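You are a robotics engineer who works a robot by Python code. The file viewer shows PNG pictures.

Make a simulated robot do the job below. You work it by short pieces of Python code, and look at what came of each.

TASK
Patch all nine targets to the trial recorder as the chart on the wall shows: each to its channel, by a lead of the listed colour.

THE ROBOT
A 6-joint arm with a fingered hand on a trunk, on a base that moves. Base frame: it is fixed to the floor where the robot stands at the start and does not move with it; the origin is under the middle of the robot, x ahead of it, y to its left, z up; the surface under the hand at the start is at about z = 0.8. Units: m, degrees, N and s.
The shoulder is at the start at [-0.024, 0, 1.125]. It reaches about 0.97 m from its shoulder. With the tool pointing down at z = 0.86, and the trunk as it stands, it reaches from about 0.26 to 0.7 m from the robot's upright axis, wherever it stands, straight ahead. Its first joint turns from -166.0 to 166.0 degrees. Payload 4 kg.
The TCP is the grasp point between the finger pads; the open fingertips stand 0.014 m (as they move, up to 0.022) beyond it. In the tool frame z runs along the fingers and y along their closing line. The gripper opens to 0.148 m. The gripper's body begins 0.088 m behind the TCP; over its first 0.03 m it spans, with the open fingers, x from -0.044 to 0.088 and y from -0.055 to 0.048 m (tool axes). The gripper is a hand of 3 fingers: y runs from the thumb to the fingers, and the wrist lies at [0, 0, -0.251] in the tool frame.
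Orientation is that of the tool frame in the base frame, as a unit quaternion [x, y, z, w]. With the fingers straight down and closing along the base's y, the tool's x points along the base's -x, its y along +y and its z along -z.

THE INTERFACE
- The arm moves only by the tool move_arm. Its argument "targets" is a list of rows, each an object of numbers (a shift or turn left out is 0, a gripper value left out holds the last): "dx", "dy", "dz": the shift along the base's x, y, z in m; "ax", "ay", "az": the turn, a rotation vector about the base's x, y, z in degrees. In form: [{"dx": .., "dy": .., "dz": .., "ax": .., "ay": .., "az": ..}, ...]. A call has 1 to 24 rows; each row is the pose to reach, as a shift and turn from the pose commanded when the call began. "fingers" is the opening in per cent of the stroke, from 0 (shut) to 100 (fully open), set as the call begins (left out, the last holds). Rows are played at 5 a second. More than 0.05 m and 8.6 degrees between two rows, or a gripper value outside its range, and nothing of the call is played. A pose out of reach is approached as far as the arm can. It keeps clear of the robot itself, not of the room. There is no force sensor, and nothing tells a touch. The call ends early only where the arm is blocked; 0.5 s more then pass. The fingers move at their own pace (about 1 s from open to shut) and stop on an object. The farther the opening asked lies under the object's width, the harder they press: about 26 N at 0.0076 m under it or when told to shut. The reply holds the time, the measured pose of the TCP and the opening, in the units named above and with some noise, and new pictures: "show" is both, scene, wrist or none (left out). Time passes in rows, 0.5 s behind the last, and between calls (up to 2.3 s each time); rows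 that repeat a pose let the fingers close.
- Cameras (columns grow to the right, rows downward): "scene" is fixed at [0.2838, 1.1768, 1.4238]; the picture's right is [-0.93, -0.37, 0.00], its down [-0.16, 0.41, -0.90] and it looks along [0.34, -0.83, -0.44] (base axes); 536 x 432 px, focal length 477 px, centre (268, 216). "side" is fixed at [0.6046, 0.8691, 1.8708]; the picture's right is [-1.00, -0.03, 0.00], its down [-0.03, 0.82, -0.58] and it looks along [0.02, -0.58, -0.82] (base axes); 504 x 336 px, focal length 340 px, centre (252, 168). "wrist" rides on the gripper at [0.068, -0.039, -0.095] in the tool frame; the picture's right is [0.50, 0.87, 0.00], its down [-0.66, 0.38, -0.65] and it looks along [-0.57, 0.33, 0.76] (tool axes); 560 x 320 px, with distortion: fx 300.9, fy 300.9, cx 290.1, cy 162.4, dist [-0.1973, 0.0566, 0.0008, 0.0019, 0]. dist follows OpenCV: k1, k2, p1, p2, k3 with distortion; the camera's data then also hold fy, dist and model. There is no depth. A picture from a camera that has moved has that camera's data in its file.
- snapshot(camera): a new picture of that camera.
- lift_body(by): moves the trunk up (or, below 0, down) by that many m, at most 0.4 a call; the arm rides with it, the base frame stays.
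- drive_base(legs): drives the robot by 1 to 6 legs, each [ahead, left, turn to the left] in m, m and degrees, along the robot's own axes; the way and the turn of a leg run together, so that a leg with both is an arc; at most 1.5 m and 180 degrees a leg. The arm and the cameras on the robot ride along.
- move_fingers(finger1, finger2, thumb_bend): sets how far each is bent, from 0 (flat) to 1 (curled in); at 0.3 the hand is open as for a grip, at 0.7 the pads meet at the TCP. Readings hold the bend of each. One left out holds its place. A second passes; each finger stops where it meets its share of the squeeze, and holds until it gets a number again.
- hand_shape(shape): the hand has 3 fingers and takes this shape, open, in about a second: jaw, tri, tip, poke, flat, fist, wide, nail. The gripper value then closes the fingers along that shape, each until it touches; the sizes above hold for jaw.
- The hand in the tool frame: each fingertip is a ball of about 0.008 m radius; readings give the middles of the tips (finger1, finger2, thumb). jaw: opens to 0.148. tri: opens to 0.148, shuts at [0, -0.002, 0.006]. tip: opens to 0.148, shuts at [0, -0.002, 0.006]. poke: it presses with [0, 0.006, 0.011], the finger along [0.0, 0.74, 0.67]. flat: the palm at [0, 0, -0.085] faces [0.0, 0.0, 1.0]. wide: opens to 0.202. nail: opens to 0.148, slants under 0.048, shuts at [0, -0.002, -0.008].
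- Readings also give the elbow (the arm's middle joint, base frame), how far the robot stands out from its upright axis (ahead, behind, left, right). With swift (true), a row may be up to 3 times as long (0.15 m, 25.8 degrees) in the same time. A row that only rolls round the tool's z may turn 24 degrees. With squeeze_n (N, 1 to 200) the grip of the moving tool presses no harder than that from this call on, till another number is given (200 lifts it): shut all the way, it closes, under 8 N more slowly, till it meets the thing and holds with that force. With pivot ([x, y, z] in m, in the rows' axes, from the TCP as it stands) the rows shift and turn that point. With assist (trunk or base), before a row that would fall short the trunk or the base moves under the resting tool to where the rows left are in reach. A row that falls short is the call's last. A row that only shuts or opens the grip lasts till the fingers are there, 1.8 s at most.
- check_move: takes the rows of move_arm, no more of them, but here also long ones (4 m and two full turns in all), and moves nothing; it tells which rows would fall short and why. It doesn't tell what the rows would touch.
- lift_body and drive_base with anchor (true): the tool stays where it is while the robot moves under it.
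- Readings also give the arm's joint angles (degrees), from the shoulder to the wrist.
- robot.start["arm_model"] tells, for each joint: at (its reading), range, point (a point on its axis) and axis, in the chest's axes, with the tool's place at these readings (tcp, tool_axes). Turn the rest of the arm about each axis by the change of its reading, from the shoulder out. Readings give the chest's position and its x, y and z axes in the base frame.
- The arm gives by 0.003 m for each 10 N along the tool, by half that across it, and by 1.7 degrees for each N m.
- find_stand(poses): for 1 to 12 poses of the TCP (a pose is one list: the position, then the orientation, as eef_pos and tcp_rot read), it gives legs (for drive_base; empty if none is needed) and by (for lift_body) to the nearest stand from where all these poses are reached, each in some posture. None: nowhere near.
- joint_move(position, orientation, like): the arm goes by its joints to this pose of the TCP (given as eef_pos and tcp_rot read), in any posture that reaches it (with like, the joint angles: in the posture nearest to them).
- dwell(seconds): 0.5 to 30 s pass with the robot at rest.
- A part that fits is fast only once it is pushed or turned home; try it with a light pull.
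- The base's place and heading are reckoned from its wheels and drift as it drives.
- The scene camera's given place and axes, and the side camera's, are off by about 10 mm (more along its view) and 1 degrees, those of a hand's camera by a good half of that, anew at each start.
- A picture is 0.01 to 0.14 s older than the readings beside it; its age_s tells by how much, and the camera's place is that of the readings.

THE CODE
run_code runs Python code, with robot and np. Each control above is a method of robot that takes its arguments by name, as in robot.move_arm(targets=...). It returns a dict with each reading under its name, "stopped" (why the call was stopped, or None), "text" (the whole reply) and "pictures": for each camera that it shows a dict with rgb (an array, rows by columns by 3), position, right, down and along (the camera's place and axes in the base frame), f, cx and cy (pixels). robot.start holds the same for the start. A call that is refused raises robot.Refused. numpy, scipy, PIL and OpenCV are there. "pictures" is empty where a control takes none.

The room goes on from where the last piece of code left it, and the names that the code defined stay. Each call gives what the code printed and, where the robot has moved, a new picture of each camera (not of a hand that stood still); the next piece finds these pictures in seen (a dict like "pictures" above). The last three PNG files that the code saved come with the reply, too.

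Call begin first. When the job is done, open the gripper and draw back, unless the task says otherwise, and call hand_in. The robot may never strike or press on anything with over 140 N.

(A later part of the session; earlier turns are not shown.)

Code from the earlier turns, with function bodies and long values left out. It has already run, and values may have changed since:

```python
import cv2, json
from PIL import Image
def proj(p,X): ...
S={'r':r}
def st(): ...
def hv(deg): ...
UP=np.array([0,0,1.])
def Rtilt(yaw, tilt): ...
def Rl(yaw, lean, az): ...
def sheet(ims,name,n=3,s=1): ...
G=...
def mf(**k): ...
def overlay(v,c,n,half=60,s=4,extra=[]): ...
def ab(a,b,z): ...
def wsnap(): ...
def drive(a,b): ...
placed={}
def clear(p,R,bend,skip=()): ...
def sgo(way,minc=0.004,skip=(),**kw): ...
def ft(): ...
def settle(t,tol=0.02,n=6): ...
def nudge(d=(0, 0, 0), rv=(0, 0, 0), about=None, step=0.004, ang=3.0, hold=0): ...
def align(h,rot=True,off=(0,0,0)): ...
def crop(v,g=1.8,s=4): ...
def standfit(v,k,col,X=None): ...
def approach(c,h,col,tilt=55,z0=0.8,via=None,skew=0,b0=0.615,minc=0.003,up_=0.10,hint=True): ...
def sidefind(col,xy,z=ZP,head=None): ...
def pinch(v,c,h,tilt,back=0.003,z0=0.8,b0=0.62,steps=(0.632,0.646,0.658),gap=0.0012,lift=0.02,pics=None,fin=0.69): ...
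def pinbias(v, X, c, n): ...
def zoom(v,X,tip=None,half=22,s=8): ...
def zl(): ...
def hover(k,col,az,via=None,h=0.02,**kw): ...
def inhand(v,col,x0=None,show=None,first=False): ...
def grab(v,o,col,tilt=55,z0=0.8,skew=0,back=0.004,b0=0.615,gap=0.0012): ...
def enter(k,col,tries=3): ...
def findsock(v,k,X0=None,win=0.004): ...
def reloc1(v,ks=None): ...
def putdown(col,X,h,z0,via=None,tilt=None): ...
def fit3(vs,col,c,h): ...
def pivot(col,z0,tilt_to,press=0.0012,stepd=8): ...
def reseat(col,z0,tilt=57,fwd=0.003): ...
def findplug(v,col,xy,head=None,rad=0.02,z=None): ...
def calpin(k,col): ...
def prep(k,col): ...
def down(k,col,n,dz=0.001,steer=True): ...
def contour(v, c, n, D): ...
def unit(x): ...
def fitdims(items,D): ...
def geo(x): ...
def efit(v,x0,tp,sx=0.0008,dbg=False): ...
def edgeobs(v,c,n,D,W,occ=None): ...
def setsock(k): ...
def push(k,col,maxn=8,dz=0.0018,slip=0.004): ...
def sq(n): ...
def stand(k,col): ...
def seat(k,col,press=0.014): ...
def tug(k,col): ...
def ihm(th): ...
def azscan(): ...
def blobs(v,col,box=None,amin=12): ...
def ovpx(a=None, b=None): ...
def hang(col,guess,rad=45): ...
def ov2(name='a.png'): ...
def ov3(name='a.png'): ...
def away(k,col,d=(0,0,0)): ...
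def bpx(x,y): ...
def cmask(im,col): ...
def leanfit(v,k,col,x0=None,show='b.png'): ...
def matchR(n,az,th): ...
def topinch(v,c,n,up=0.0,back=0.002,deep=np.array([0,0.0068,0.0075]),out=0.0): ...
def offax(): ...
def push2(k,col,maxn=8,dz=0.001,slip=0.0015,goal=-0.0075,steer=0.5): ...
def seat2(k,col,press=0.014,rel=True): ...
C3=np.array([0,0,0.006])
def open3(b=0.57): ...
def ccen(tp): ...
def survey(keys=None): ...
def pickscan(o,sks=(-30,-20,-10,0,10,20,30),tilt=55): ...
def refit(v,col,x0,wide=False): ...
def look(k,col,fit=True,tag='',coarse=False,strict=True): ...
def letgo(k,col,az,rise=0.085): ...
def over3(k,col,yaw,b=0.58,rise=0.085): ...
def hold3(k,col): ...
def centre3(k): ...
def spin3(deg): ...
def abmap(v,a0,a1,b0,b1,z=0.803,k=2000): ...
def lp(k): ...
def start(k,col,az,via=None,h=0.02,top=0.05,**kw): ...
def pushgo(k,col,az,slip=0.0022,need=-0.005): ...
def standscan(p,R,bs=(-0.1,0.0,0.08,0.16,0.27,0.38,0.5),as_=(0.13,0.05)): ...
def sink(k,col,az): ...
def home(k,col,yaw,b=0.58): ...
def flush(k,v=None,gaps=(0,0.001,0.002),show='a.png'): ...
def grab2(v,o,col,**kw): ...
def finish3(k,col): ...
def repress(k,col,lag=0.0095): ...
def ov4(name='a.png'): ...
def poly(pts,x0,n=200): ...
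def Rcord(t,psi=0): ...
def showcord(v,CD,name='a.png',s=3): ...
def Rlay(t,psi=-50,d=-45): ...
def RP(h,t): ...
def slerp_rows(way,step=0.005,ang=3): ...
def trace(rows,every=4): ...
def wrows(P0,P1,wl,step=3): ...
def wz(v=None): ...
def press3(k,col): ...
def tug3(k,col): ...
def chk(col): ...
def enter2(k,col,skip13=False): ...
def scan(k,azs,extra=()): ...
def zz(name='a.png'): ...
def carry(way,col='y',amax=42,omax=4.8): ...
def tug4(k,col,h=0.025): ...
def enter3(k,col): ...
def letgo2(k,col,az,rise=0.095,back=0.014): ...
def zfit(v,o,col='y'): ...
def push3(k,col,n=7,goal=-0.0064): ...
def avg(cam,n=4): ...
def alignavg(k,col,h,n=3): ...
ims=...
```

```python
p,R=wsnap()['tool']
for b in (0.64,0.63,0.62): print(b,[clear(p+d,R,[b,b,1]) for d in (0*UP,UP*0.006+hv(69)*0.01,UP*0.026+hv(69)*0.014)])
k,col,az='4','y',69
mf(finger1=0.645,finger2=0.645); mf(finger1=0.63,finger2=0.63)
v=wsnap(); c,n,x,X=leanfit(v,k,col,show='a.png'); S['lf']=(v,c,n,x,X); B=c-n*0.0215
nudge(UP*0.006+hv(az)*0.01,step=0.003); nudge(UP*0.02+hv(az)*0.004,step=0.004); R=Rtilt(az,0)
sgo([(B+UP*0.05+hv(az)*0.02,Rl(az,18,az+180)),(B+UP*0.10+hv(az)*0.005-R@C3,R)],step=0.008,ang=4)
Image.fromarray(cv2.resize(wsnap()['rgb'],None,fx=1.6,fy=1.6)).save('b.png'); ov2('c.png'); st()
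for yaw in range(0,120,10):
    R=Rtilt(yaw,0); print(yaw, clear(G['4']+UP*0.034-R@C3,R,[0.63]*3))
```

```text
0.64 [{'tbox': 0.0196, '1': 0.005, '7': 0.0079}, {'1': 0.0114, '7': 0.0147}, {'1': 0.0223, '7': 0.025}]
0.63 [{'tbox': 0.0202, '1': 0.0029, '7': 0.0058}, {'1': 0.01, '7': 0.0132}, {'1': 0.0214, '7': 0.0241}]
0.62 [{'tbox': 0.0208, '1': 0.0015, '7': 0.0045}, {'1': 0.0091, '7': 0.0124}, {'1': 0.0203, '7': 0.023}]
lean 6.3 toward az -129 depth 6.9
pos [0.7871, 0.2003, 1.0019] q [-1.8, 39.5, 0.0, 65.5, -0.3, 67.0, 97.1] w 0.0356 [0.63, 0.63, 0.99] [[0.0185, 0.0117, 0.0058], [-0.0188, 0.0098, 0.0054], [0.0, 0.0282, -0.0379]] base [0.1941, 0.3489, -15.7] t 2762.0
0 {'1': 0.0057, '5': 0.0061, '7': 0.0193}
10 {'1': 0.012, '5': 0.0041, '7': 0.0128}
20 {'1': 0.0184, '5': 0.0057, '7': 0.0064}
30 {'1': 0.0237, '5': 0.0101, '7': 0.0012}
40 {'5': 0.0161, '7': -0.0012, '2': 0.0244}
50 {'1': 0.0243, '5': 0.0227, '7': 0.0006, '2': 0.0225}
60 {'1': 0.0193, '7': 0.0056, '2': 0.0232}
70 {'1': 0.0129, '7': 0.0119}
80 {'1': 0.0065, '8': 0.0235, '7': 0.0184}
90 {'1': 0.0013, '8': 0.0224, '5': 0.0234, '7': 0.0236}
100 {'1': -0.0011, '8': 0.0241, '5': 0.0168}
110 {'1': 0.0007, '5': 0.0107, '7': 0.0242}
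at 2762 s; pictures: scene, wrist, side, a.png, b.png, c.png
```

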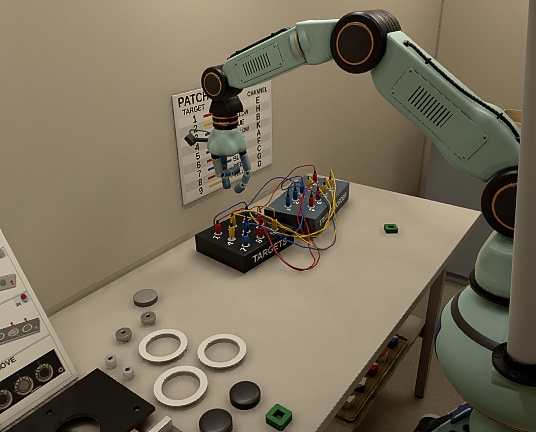

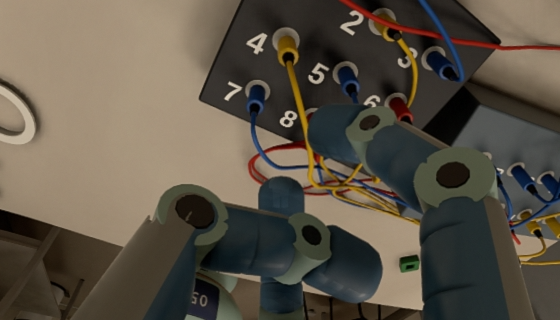

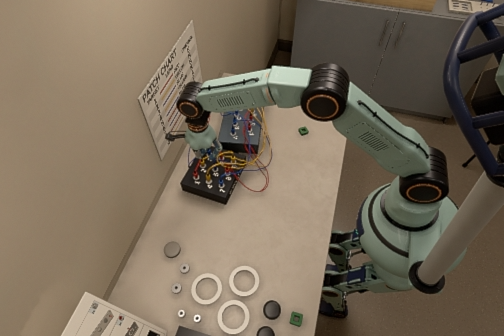

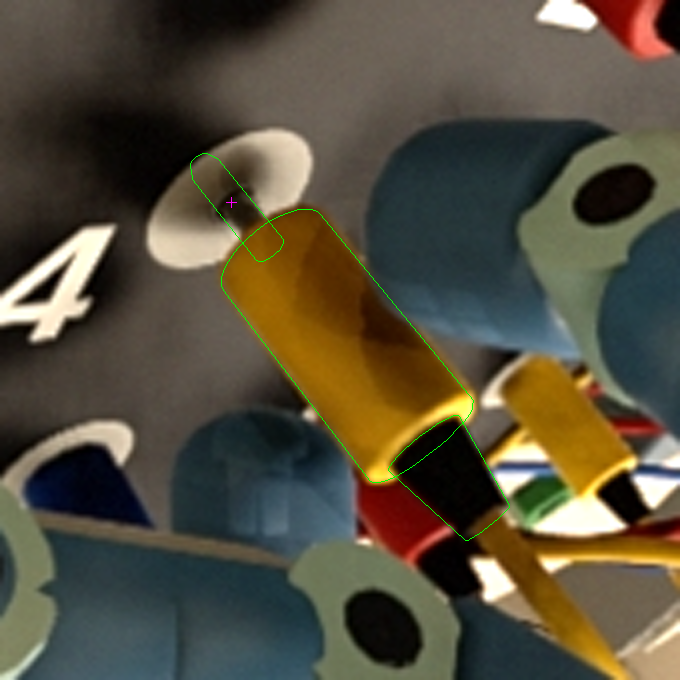

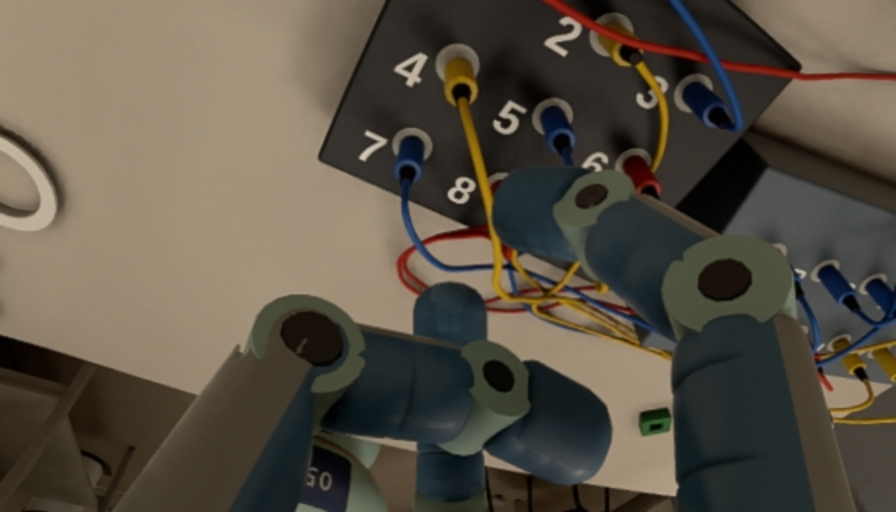

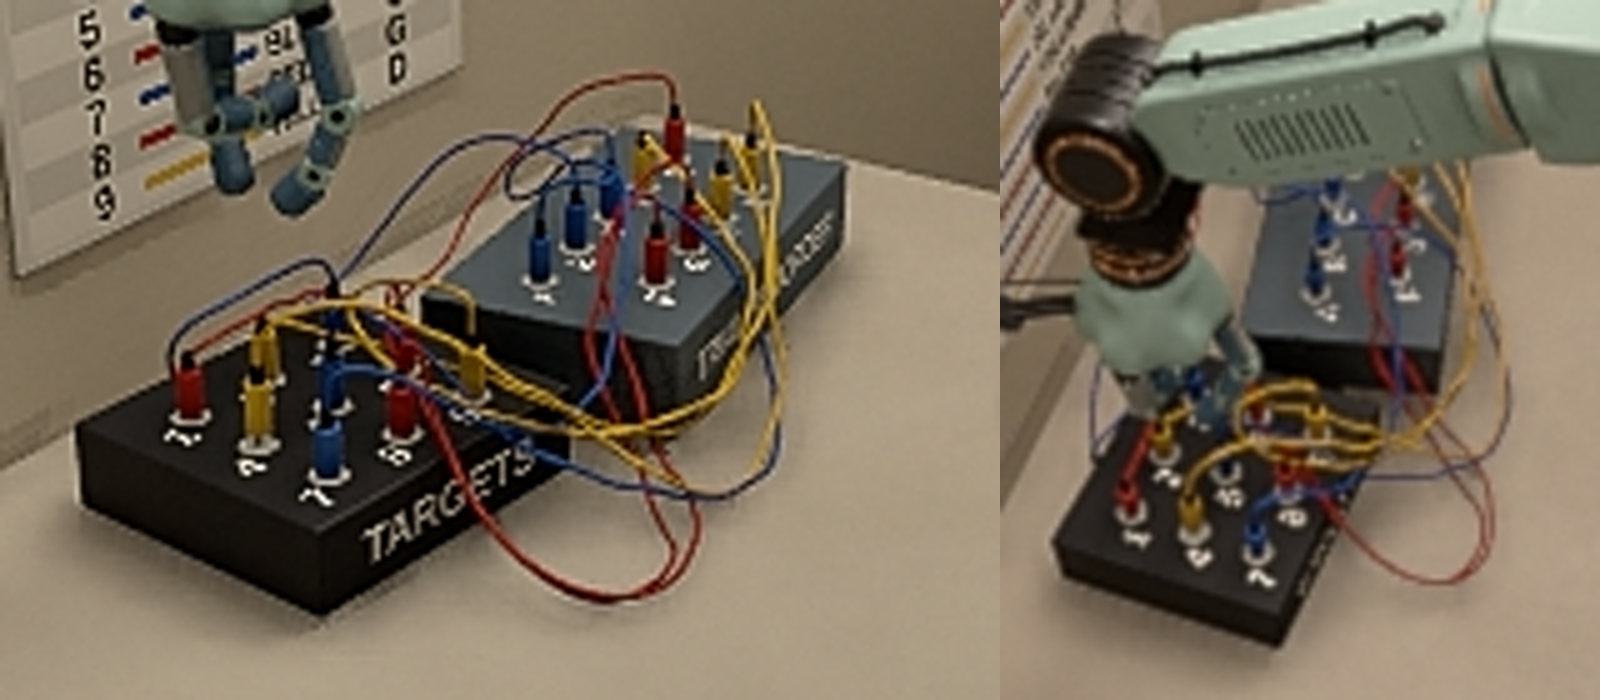

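```python
over3('4','y',62,0.63,rise=0.10)
```

```text
{'1': 0.0181, '7': 0.0068, '2': 0.0237}
reloc 1 [-0.6 -0.9  0. ]
lean 4.9 toward az -138 depth 7.8
at 2771 s; pictures: scene, wrist, side, b.png, c.png
```

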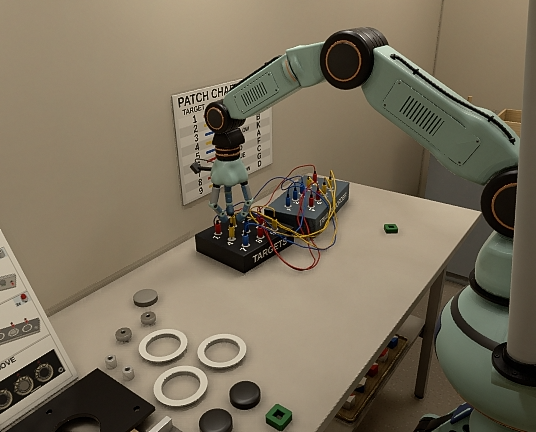

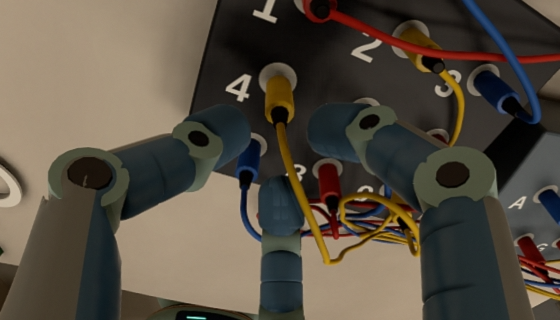

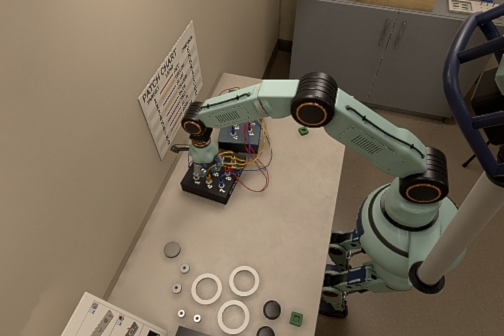

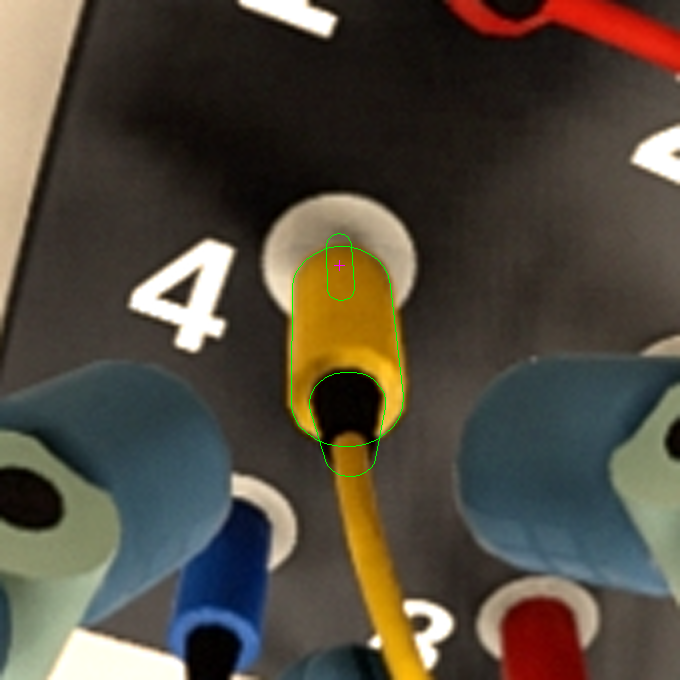

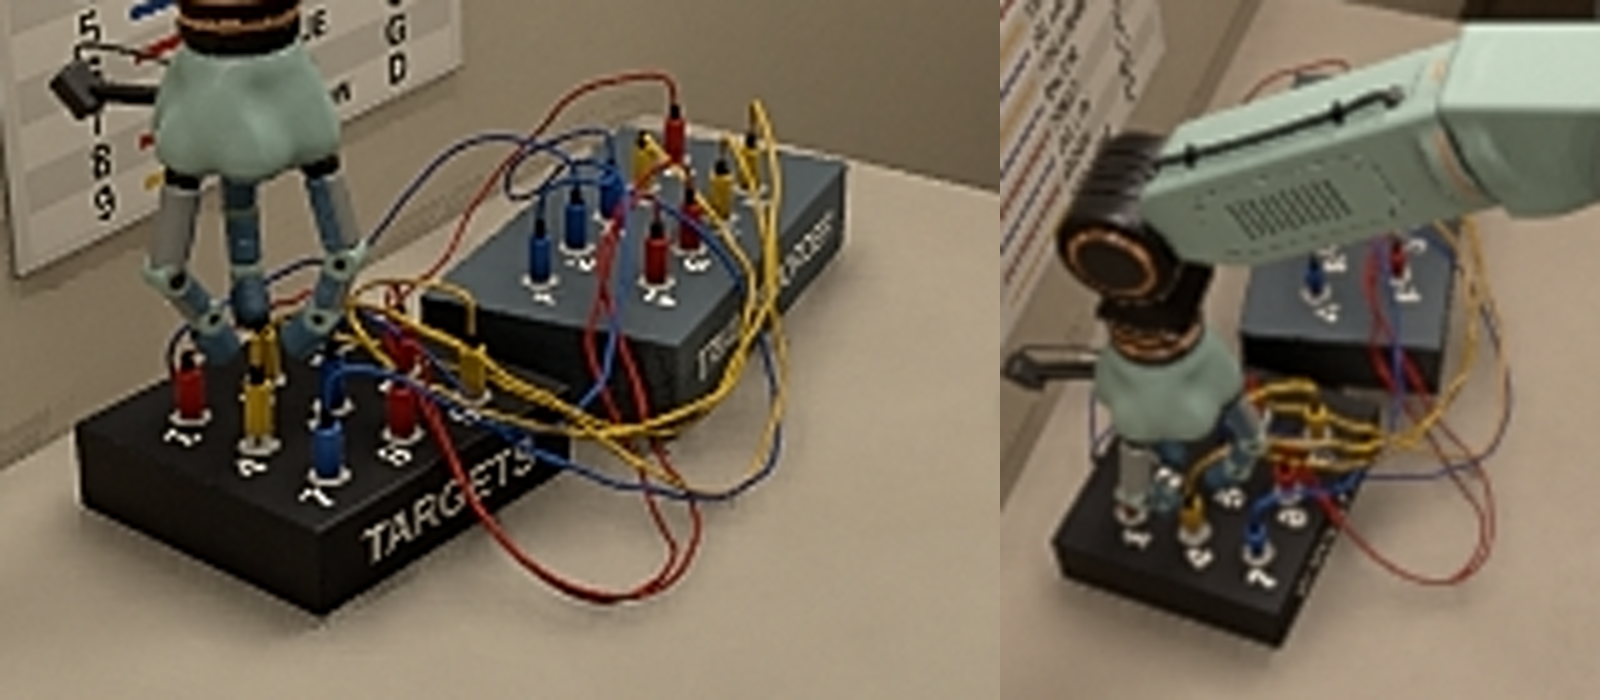

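```python
v,c,n,x,X=S['lf']; p,R=v['tool']; B=c-n*0.0135+UP*0.0085; nudge(B-(p+R@C3),step=0.004); sq(8); a=wsnap()['rgb']
for b in (0.65,0.67,0.70): mf(finger1=b,finger2=b,thumb_bend=b)
ft(); centre3('4')
sheet([cv2.resize(i[40:280,170:400],None,fx=3,fy=3,interpolation=cv2.INTER_CUBIC) for i in (a,wsnap()['rgb'])],'b.png',2,1)
```

```text
[0.68, 0.69, 0.7] [[0.0096, 0.0053, 0.0076], [-0.0084, 0.0051, 0.006], [0.0006, -0.0093, 0.0065]]
hold at [-2.7 -2.8 41.6]
at 2777 s; pictures: scene, wrist, side, b.png
```

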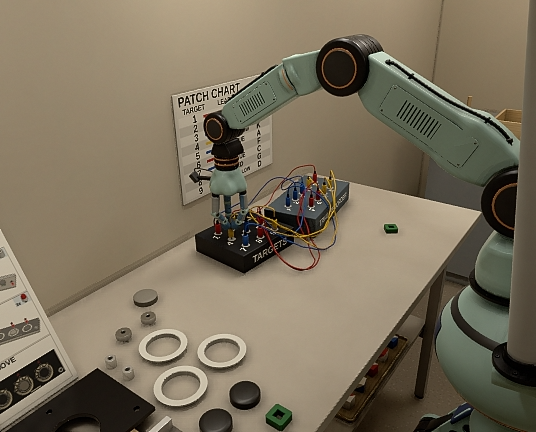

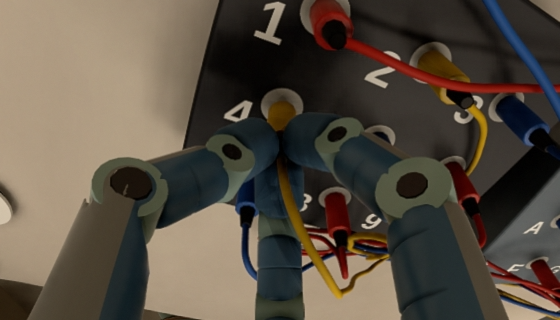

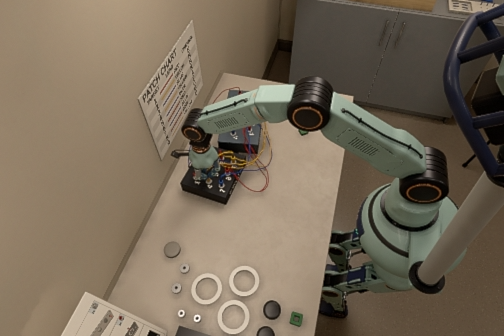

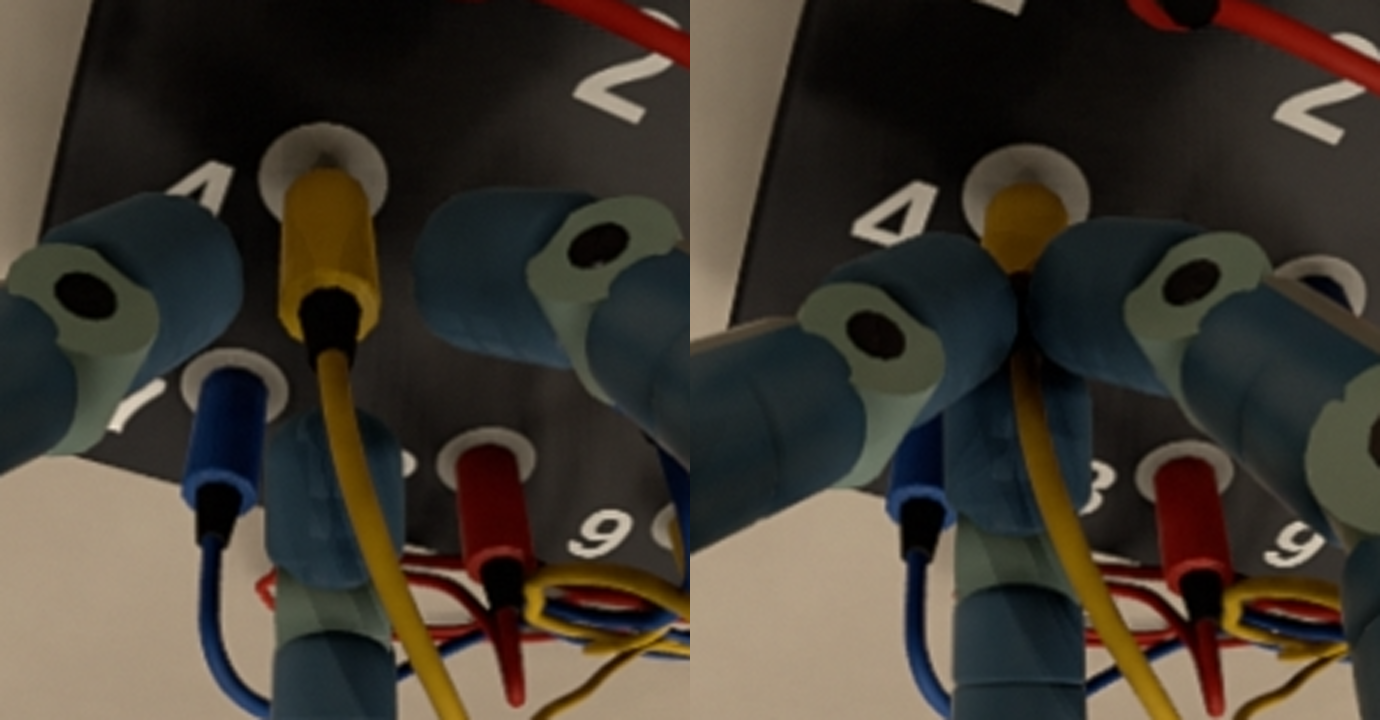

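```python
OB=0.635
g,he=press3('4','y')
if g<0.0022 and he<0.0355:
    g=tug4('4','y'); flush('4')
    if g<0.0022:
        placed['4']='y'; nudge(UP*0.025+hv(110)*0.004,step=0.005); i1=wsnap()['rgb']; nudge(UP*0.025+hv(110)*0.004,step=0.005); i2=wsnap()['rgb']; sheet([i1,i2],'c.png',2,1.4)
OB=0.625; print(placed,len(placed))
```

```text
moved [1.0, 2.7, 5.4, 8.0, 8.5, 9.1, 9.0] tips end at 32.6
[0.69, 0.69, 0.7] [[0.0094, 0.005, 0.0065], [-0.0087, 0.0047, 0.0059], [0.0002, -0.0095, 0.0062]]
gap 0.00025
tug clearance {'tbox': 0.0183, '1': 0.0159, '7': 0.0061, '2': 0.0219}
[0.66, 0.66, 0.67] [[0.012, 0.0067, 0.0075], [-0.0128, 0.0069, 0.0069], [0.0, -0.0142, 0.0059]]
[0.67, 0.66, 0.66] [[0.0122, 0.0075, 0.0056], [-0.0123, 0.0065, 0.0056], [0.0, -0.0142, 0.0059]]
gap after pull 0.00025
{'1': 'r', 'E': 'r', 'B': 'b', '3': 'b', 'F': 'r', '6': 'r', 'G': 'r', '8': 'r', 'A': 'b', '5': 'b', 'C': 'b', '7': 'b', '9': 'y', 'D': 'y', '2': 'y', 'H': 'y', 'K': 'y', '4': 'y'} 18
at 2797 s; pictures: scene, wrist, side, b.png, a.png, c.png
```

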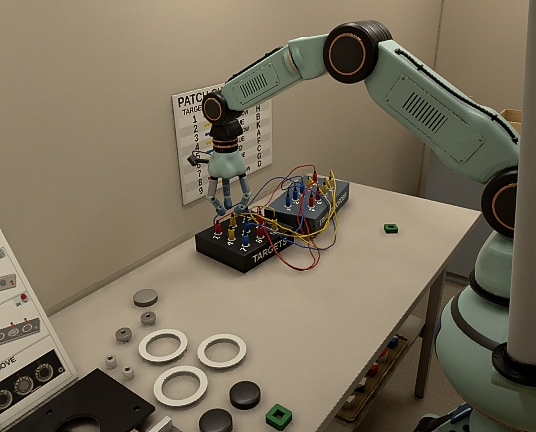

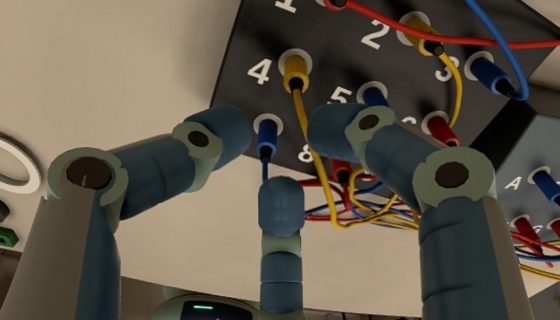

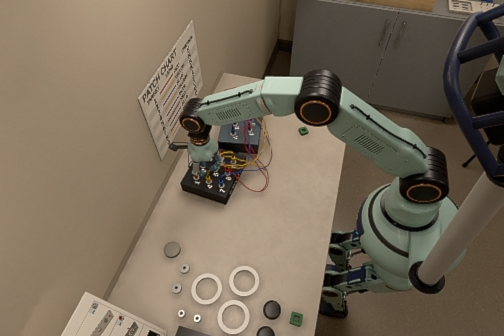

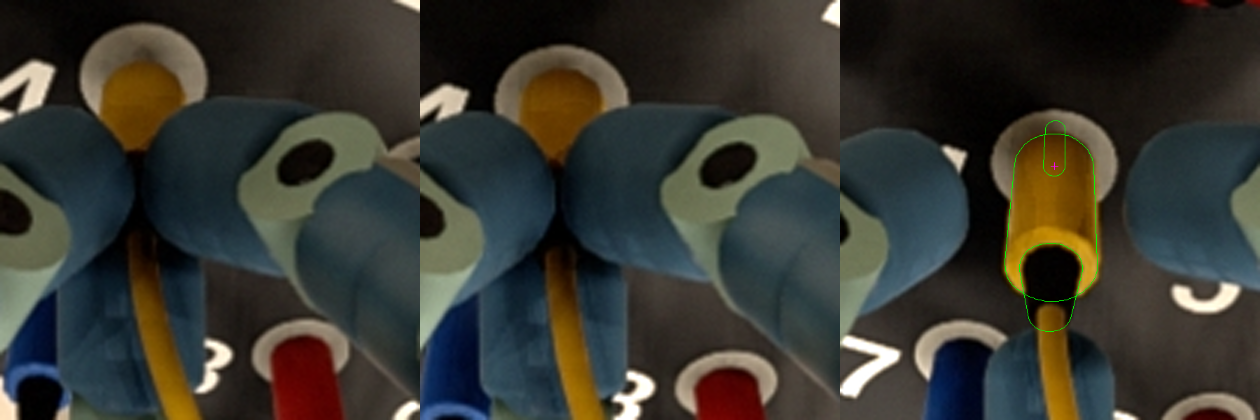

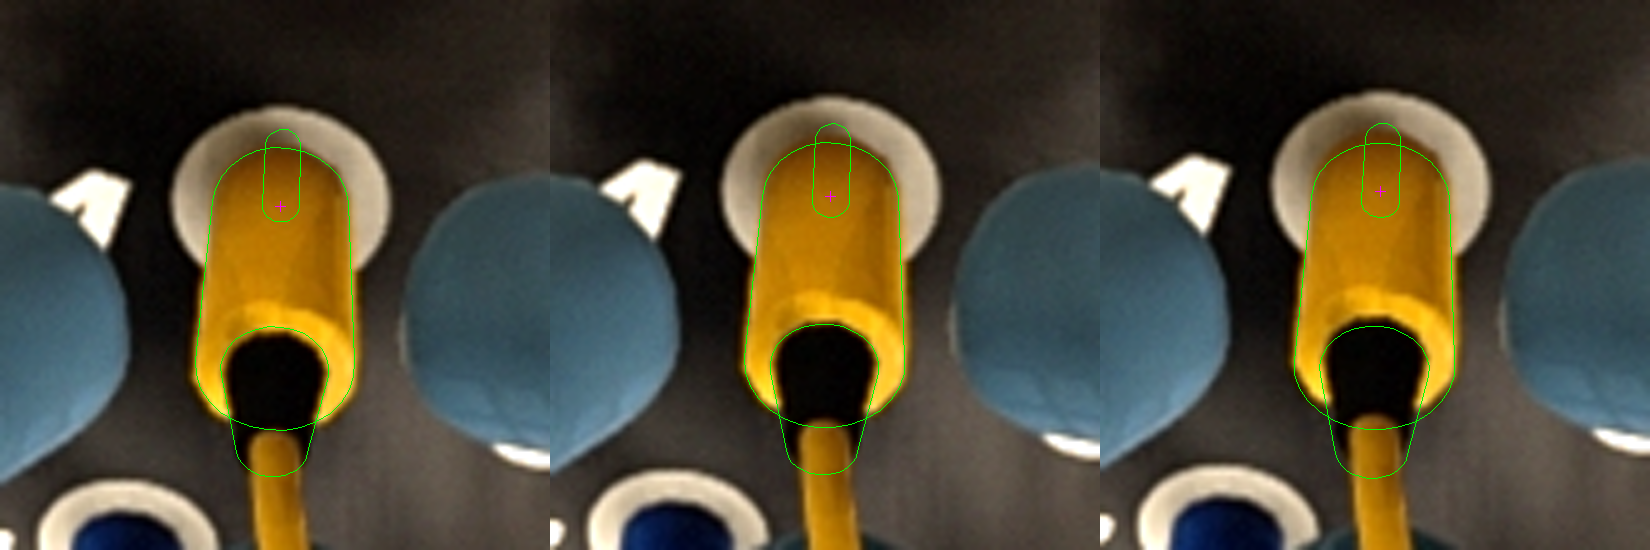

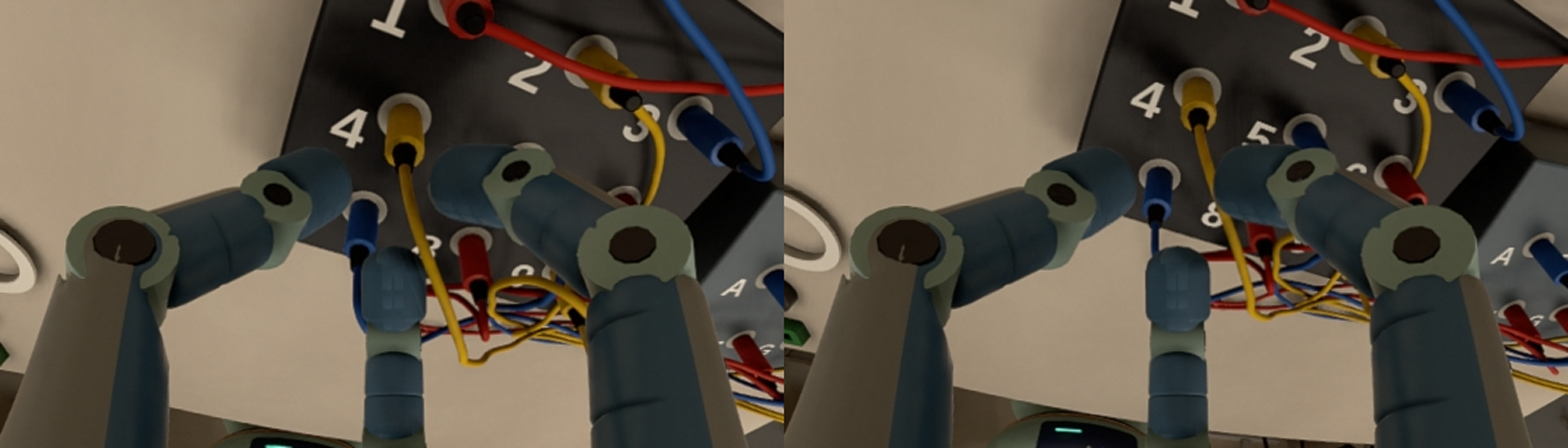

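```python
nudge(UP*0.06,step=0.015)
mf(finger1=0.35,finger2=0.35,thumb_bend=0.35); settle([0.35]*3,0.04); st()
SV=[]
for P,yaw in [(ab(0.70,0.33,0.995),150),(ab(0.71,0.33,0.995),210)]:
    R=Rtilt(yaw,0); P=P+hv(yaw-60)*0.09; print(clear(P,R,[0.35]*3)); sgo([(P,R)],step=0.02); v=wsnap(); reloc1(v); SV.append(wsnap())
sheet([x['rgb'] for x in SV],'a.png',1,2.0)
```

```text
pos [0.7878, 0.2059, 1.0089] q [-2.2, 39.2, 0.0, 64.8, -0.1, 68.5, 104.5] w 0.1114 [0.35, 0.35, 0.35] [[0.0614, 0.0351, 0.0057], [-0.0621, 0.0361, 0.0064], [0.0003, -0.074, 0.0058]] base [0.1941, 0.3489, -15.7] t 2800.7
{}
{}
at 2806 s; pictures: scene, wrist, side, a.png
```

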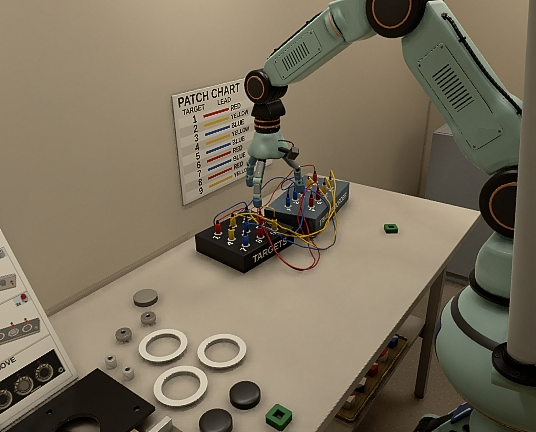

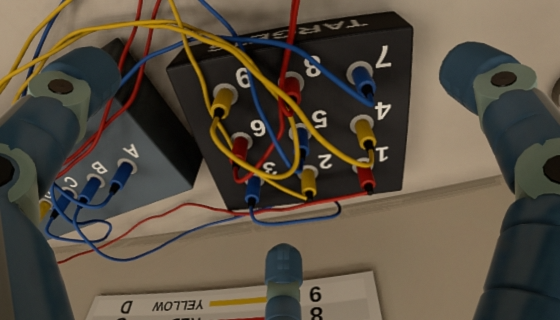

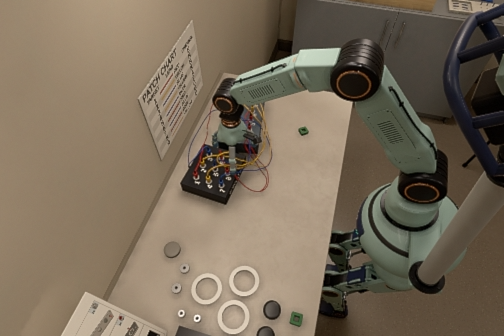

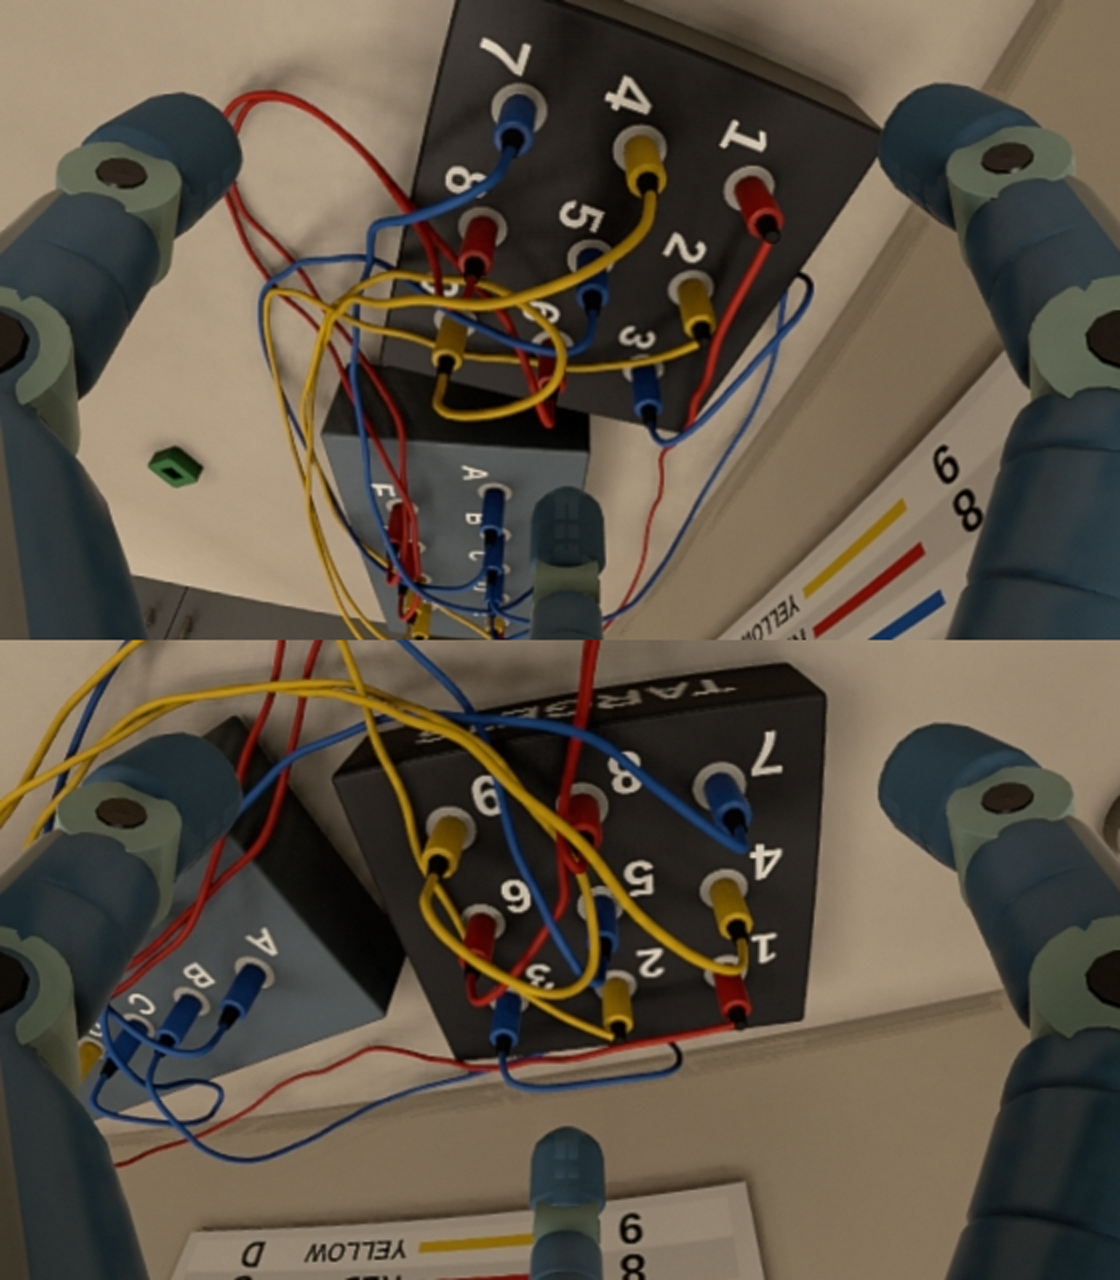

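```python
import io,contextlib
def survey(ks,views,name):
    ims=[]
    for k in ks:
        res=[]
        for v in views:
            u=proj(v,G[k]+UP*0.02)[0]
            if not(50<u[0]<510 and 30<u[1]<290) or (G[k]-v['position'])@v['along']<0.05: continue
            try:
                with contextlib.redirect_stdout(io.StringIO()): X=findsock(v,k,win=0.006)
                if X is None: continue
                nd=S['last'][1]; g,_,_=standfit(v,k,placed[k],X); el=np.degrees(np.arcsin(-unit(X-v['position'])[2])); res.append((nd,g,el,v,X))
            except Exception as e: pass
        print(k,placed[k],[(r[0],round(r[1]*1000,1),int(r[2])) for r in res])
        if res:
            nd,g,el,v,X=max(res,key=lambda r:r[0]*np.cos(np.radians(r[2]))**0.5/np.linalg.norm(r[4]-r[3]['position'])**0.5); q=dict(v); q['rgb']=np.clip(v['rgb']*1.7,0,255).astype(np.uint8)
            im=cv2.resize(overlay(q,X+UP*(0.0135+0.0008),-UP,half=36,s=6),(400,400)); cv2.putText(im,k,(8,34),0,1.2,(255,0,255),2); ims.append(im)
    sheet(ims,name,3,1.0)
for P,yaw in [(ab(0.73,0.32,0.995),110),(ab(0.70,0.30,0.995),70)]:
    R=Rtilt(yaw,0); P=P+hv(yaw-60)*(0.09 if yaw>90 else 0.045); print(clear(P,R,[0.35]*3)); sgo([(P,R)],step=0.02); SV.append(wsnap())
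survey('123456789',SV,'a.png')
```

```text
{}
{}
1 r [(53, np.float64(1.8), 58), (30, np.float64(8.8), 47), (52, np.float64(2.0), 69)]
2 y [(52, np.float64(2.0), 51), (38, np.float64(2.0), 47), (43, np.float64(1.0), 58)]
3 b [(36, np.float64(2.5), 49), (43, np.float64(3.0), 69)]
4 y [(52, np.float64(1.5), 65), (54, np.float64(1.8), 54), (53, np.float64(1.5), 62), (53, np.float64(1.2), 63)]
5 b [(38, np.float64(13.8), 55), (21, np.float64(4.0), 55), (51, np.float64(2.5), 54), (50, np.float64(4.8), 65)]
6 r [(40, np.float64(2.0), 52), (47, np.float64(1.5), 47), (36, np.float64(2.0), 61)]
7 b [(51, np.float64(5.0), 69), (50, np.float64(3.0), 63), (51, np.float64(2.8), 54), (42, np.float64(13.8), 54)]
8 r [(53, np.float64(1.0), 57), (28, np.float64(1.8), 64), (29, np.float64(2.0), 49), (32, np.float64(1.8), 55)]
9 y [(50, np.float64(2.0), 60), (34, np.float64(12.0), 53)]
at 2812 s; pictures: scene, wrist, side, a.png
```

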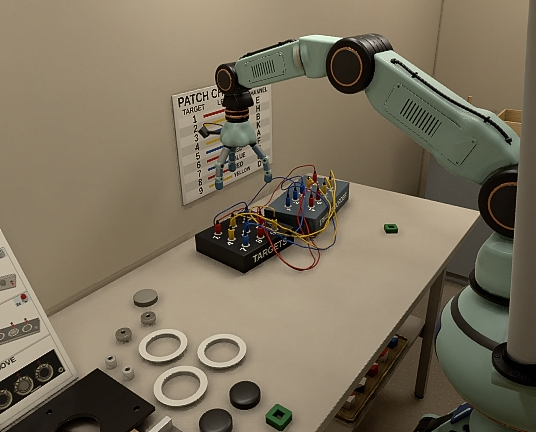

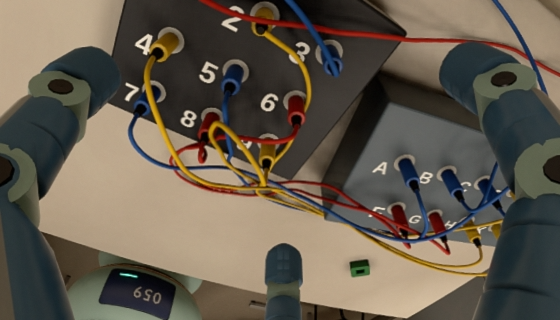

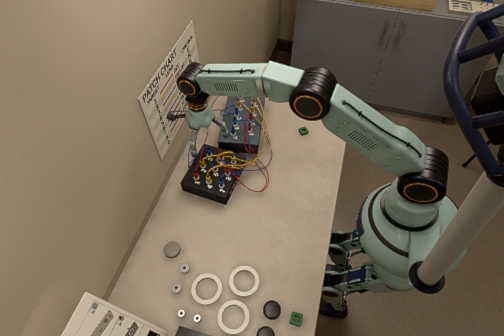

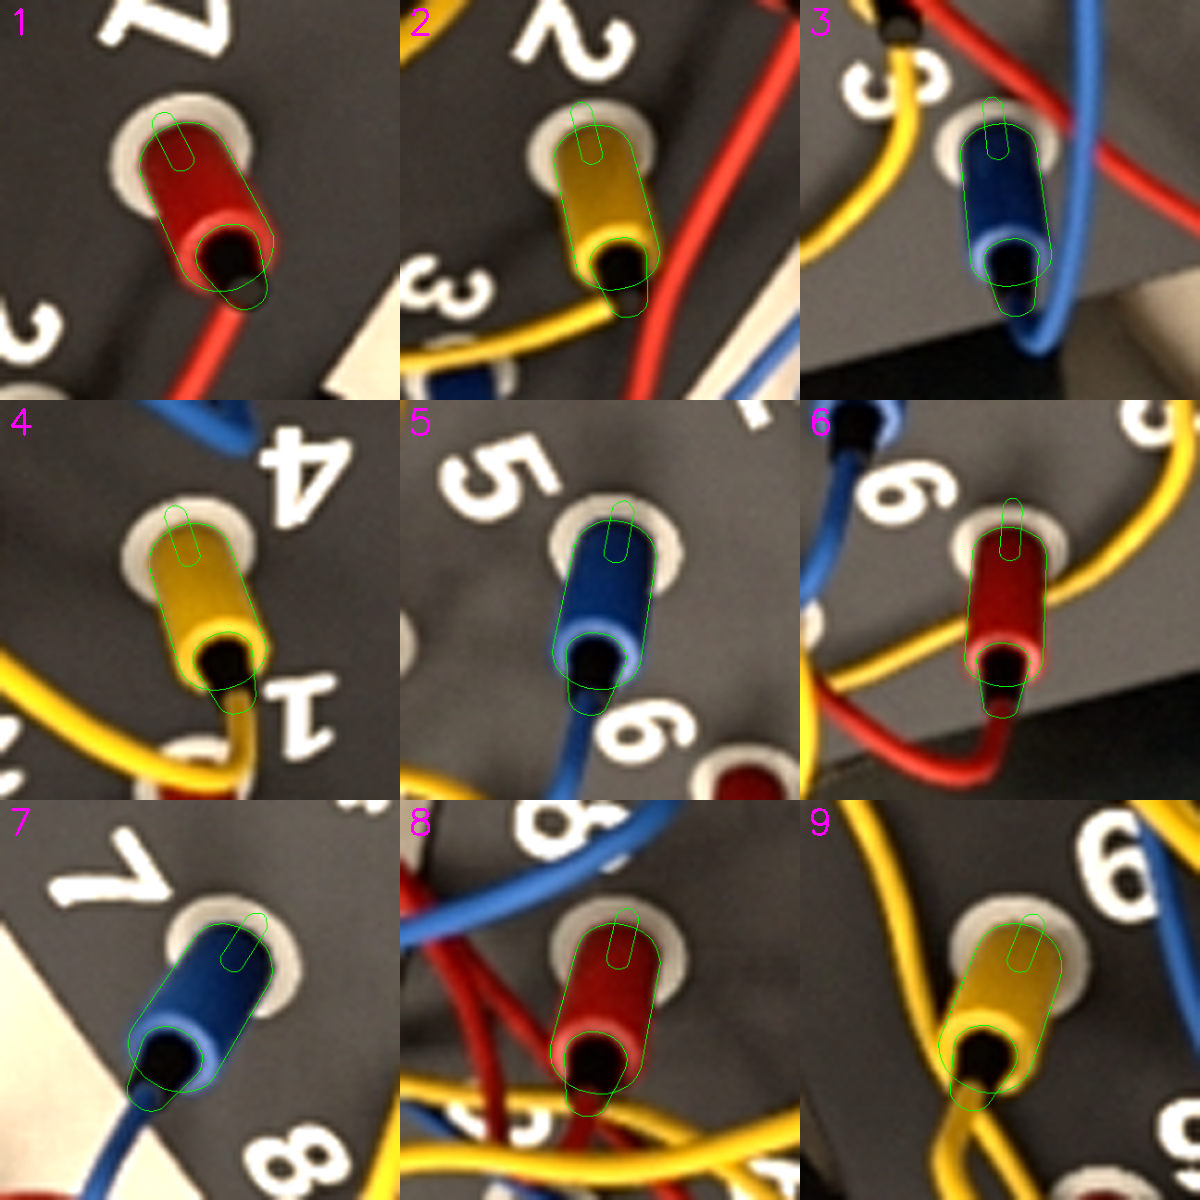

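```python
sgo([(ab(0.60,0.33,1.10),Rtilt(110,0))]); drive(0.11,0.12)
SR=[]
for P,yaw,d in [(ab(0.68,0.08,1.005),90,0.05),(ab(0.68,0.02,1.005),60,0.04),(ab(0.68,0.09,1.005),170,0.08),(ab(0.68,0.09,1.005),225,0.08),(ab(0.68,0.01,1.005),260,0.08)]:
    R=Rtilt(yaw,0); P=P+hv(yaw-60)*d; sgo([(P,R)],step=0.02); SR.append(wsnap())
survey('ABCDEFGHK',SR,'a.png'); sheet([x['rgb'] for x in SR],'b.png',2,1.5)
```

```text
off by [-0.0014 -0.002  -0.0023] 0.5
drive [[0.018391643859323008, -0.274756832141751, 0]] None (array([0.1128, 0.1238]), np.float64(-15.842448612459656))
off by [-0.003   0.001  -0.0003] 0.3
A b [(48, np.float64(2.8), 54), (49, np.float64(3.0), 64), (30, np.float64(4.2), 38)]
B b [(49, np.float64(3.8), 68), (42, np.float64(2.0), 61), (26, np.float64(-1.5), 57), (26, np.float64(7.8), 52), (50, np.float64(3.0), 43)]
C b [(50, np.float64(2.8), 61), (49, np.float64(4.8), 67), (48, np.float64(2.5), 49), (48, np.float64(2.8), 51), (48, np.float64(2.5), 47)]
D y [(54, np.float64(1.0), 53), (53, np.float64(1.2), 68), (53, np.float64(1.2), 43), (45, np.float64(1.5), 48), (54, np.float64(2.0), 50)]
E r [(54, np.float64(1.2), 46), (49, np.float64(1.2), 63), (51, np.float64(1.2), 38), (54, np.float64(1.8), 44), (53, np.float64(1.8), 52)]
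F r [(38, np.float64(1.5), 57), (37, np.float64(1.5), 50), (52, np.float64(2.0), 67), (53, np.float64(2.0), 63), (40, np.float64(1.0), 45)]
G r [(54, np.float64(1.5), 54), (52, np.float64(1.8), 54), (52, np.float64(1.0), 57), (53, np.float64(1.8), 63), (24, np.float64(0.8), 51)]
H y [(39, np.float64(0.2), 50), (31, np.float64(0.0), 56), (30, np.float64(-1.2), 48), (40, np.float64(1.8), 59), (54, np.float64(1.5), 57)]
K y [(54, np.float64(1.2), 45), (54, np.float64(1.8), 55), (36, np.float64(-1.8), 42), (37, np.float64(1.8), 52), (54, np.float64(1.2), 62)]
at 2828 s; pictures: scene, wrist, side, a.png, b.png
```

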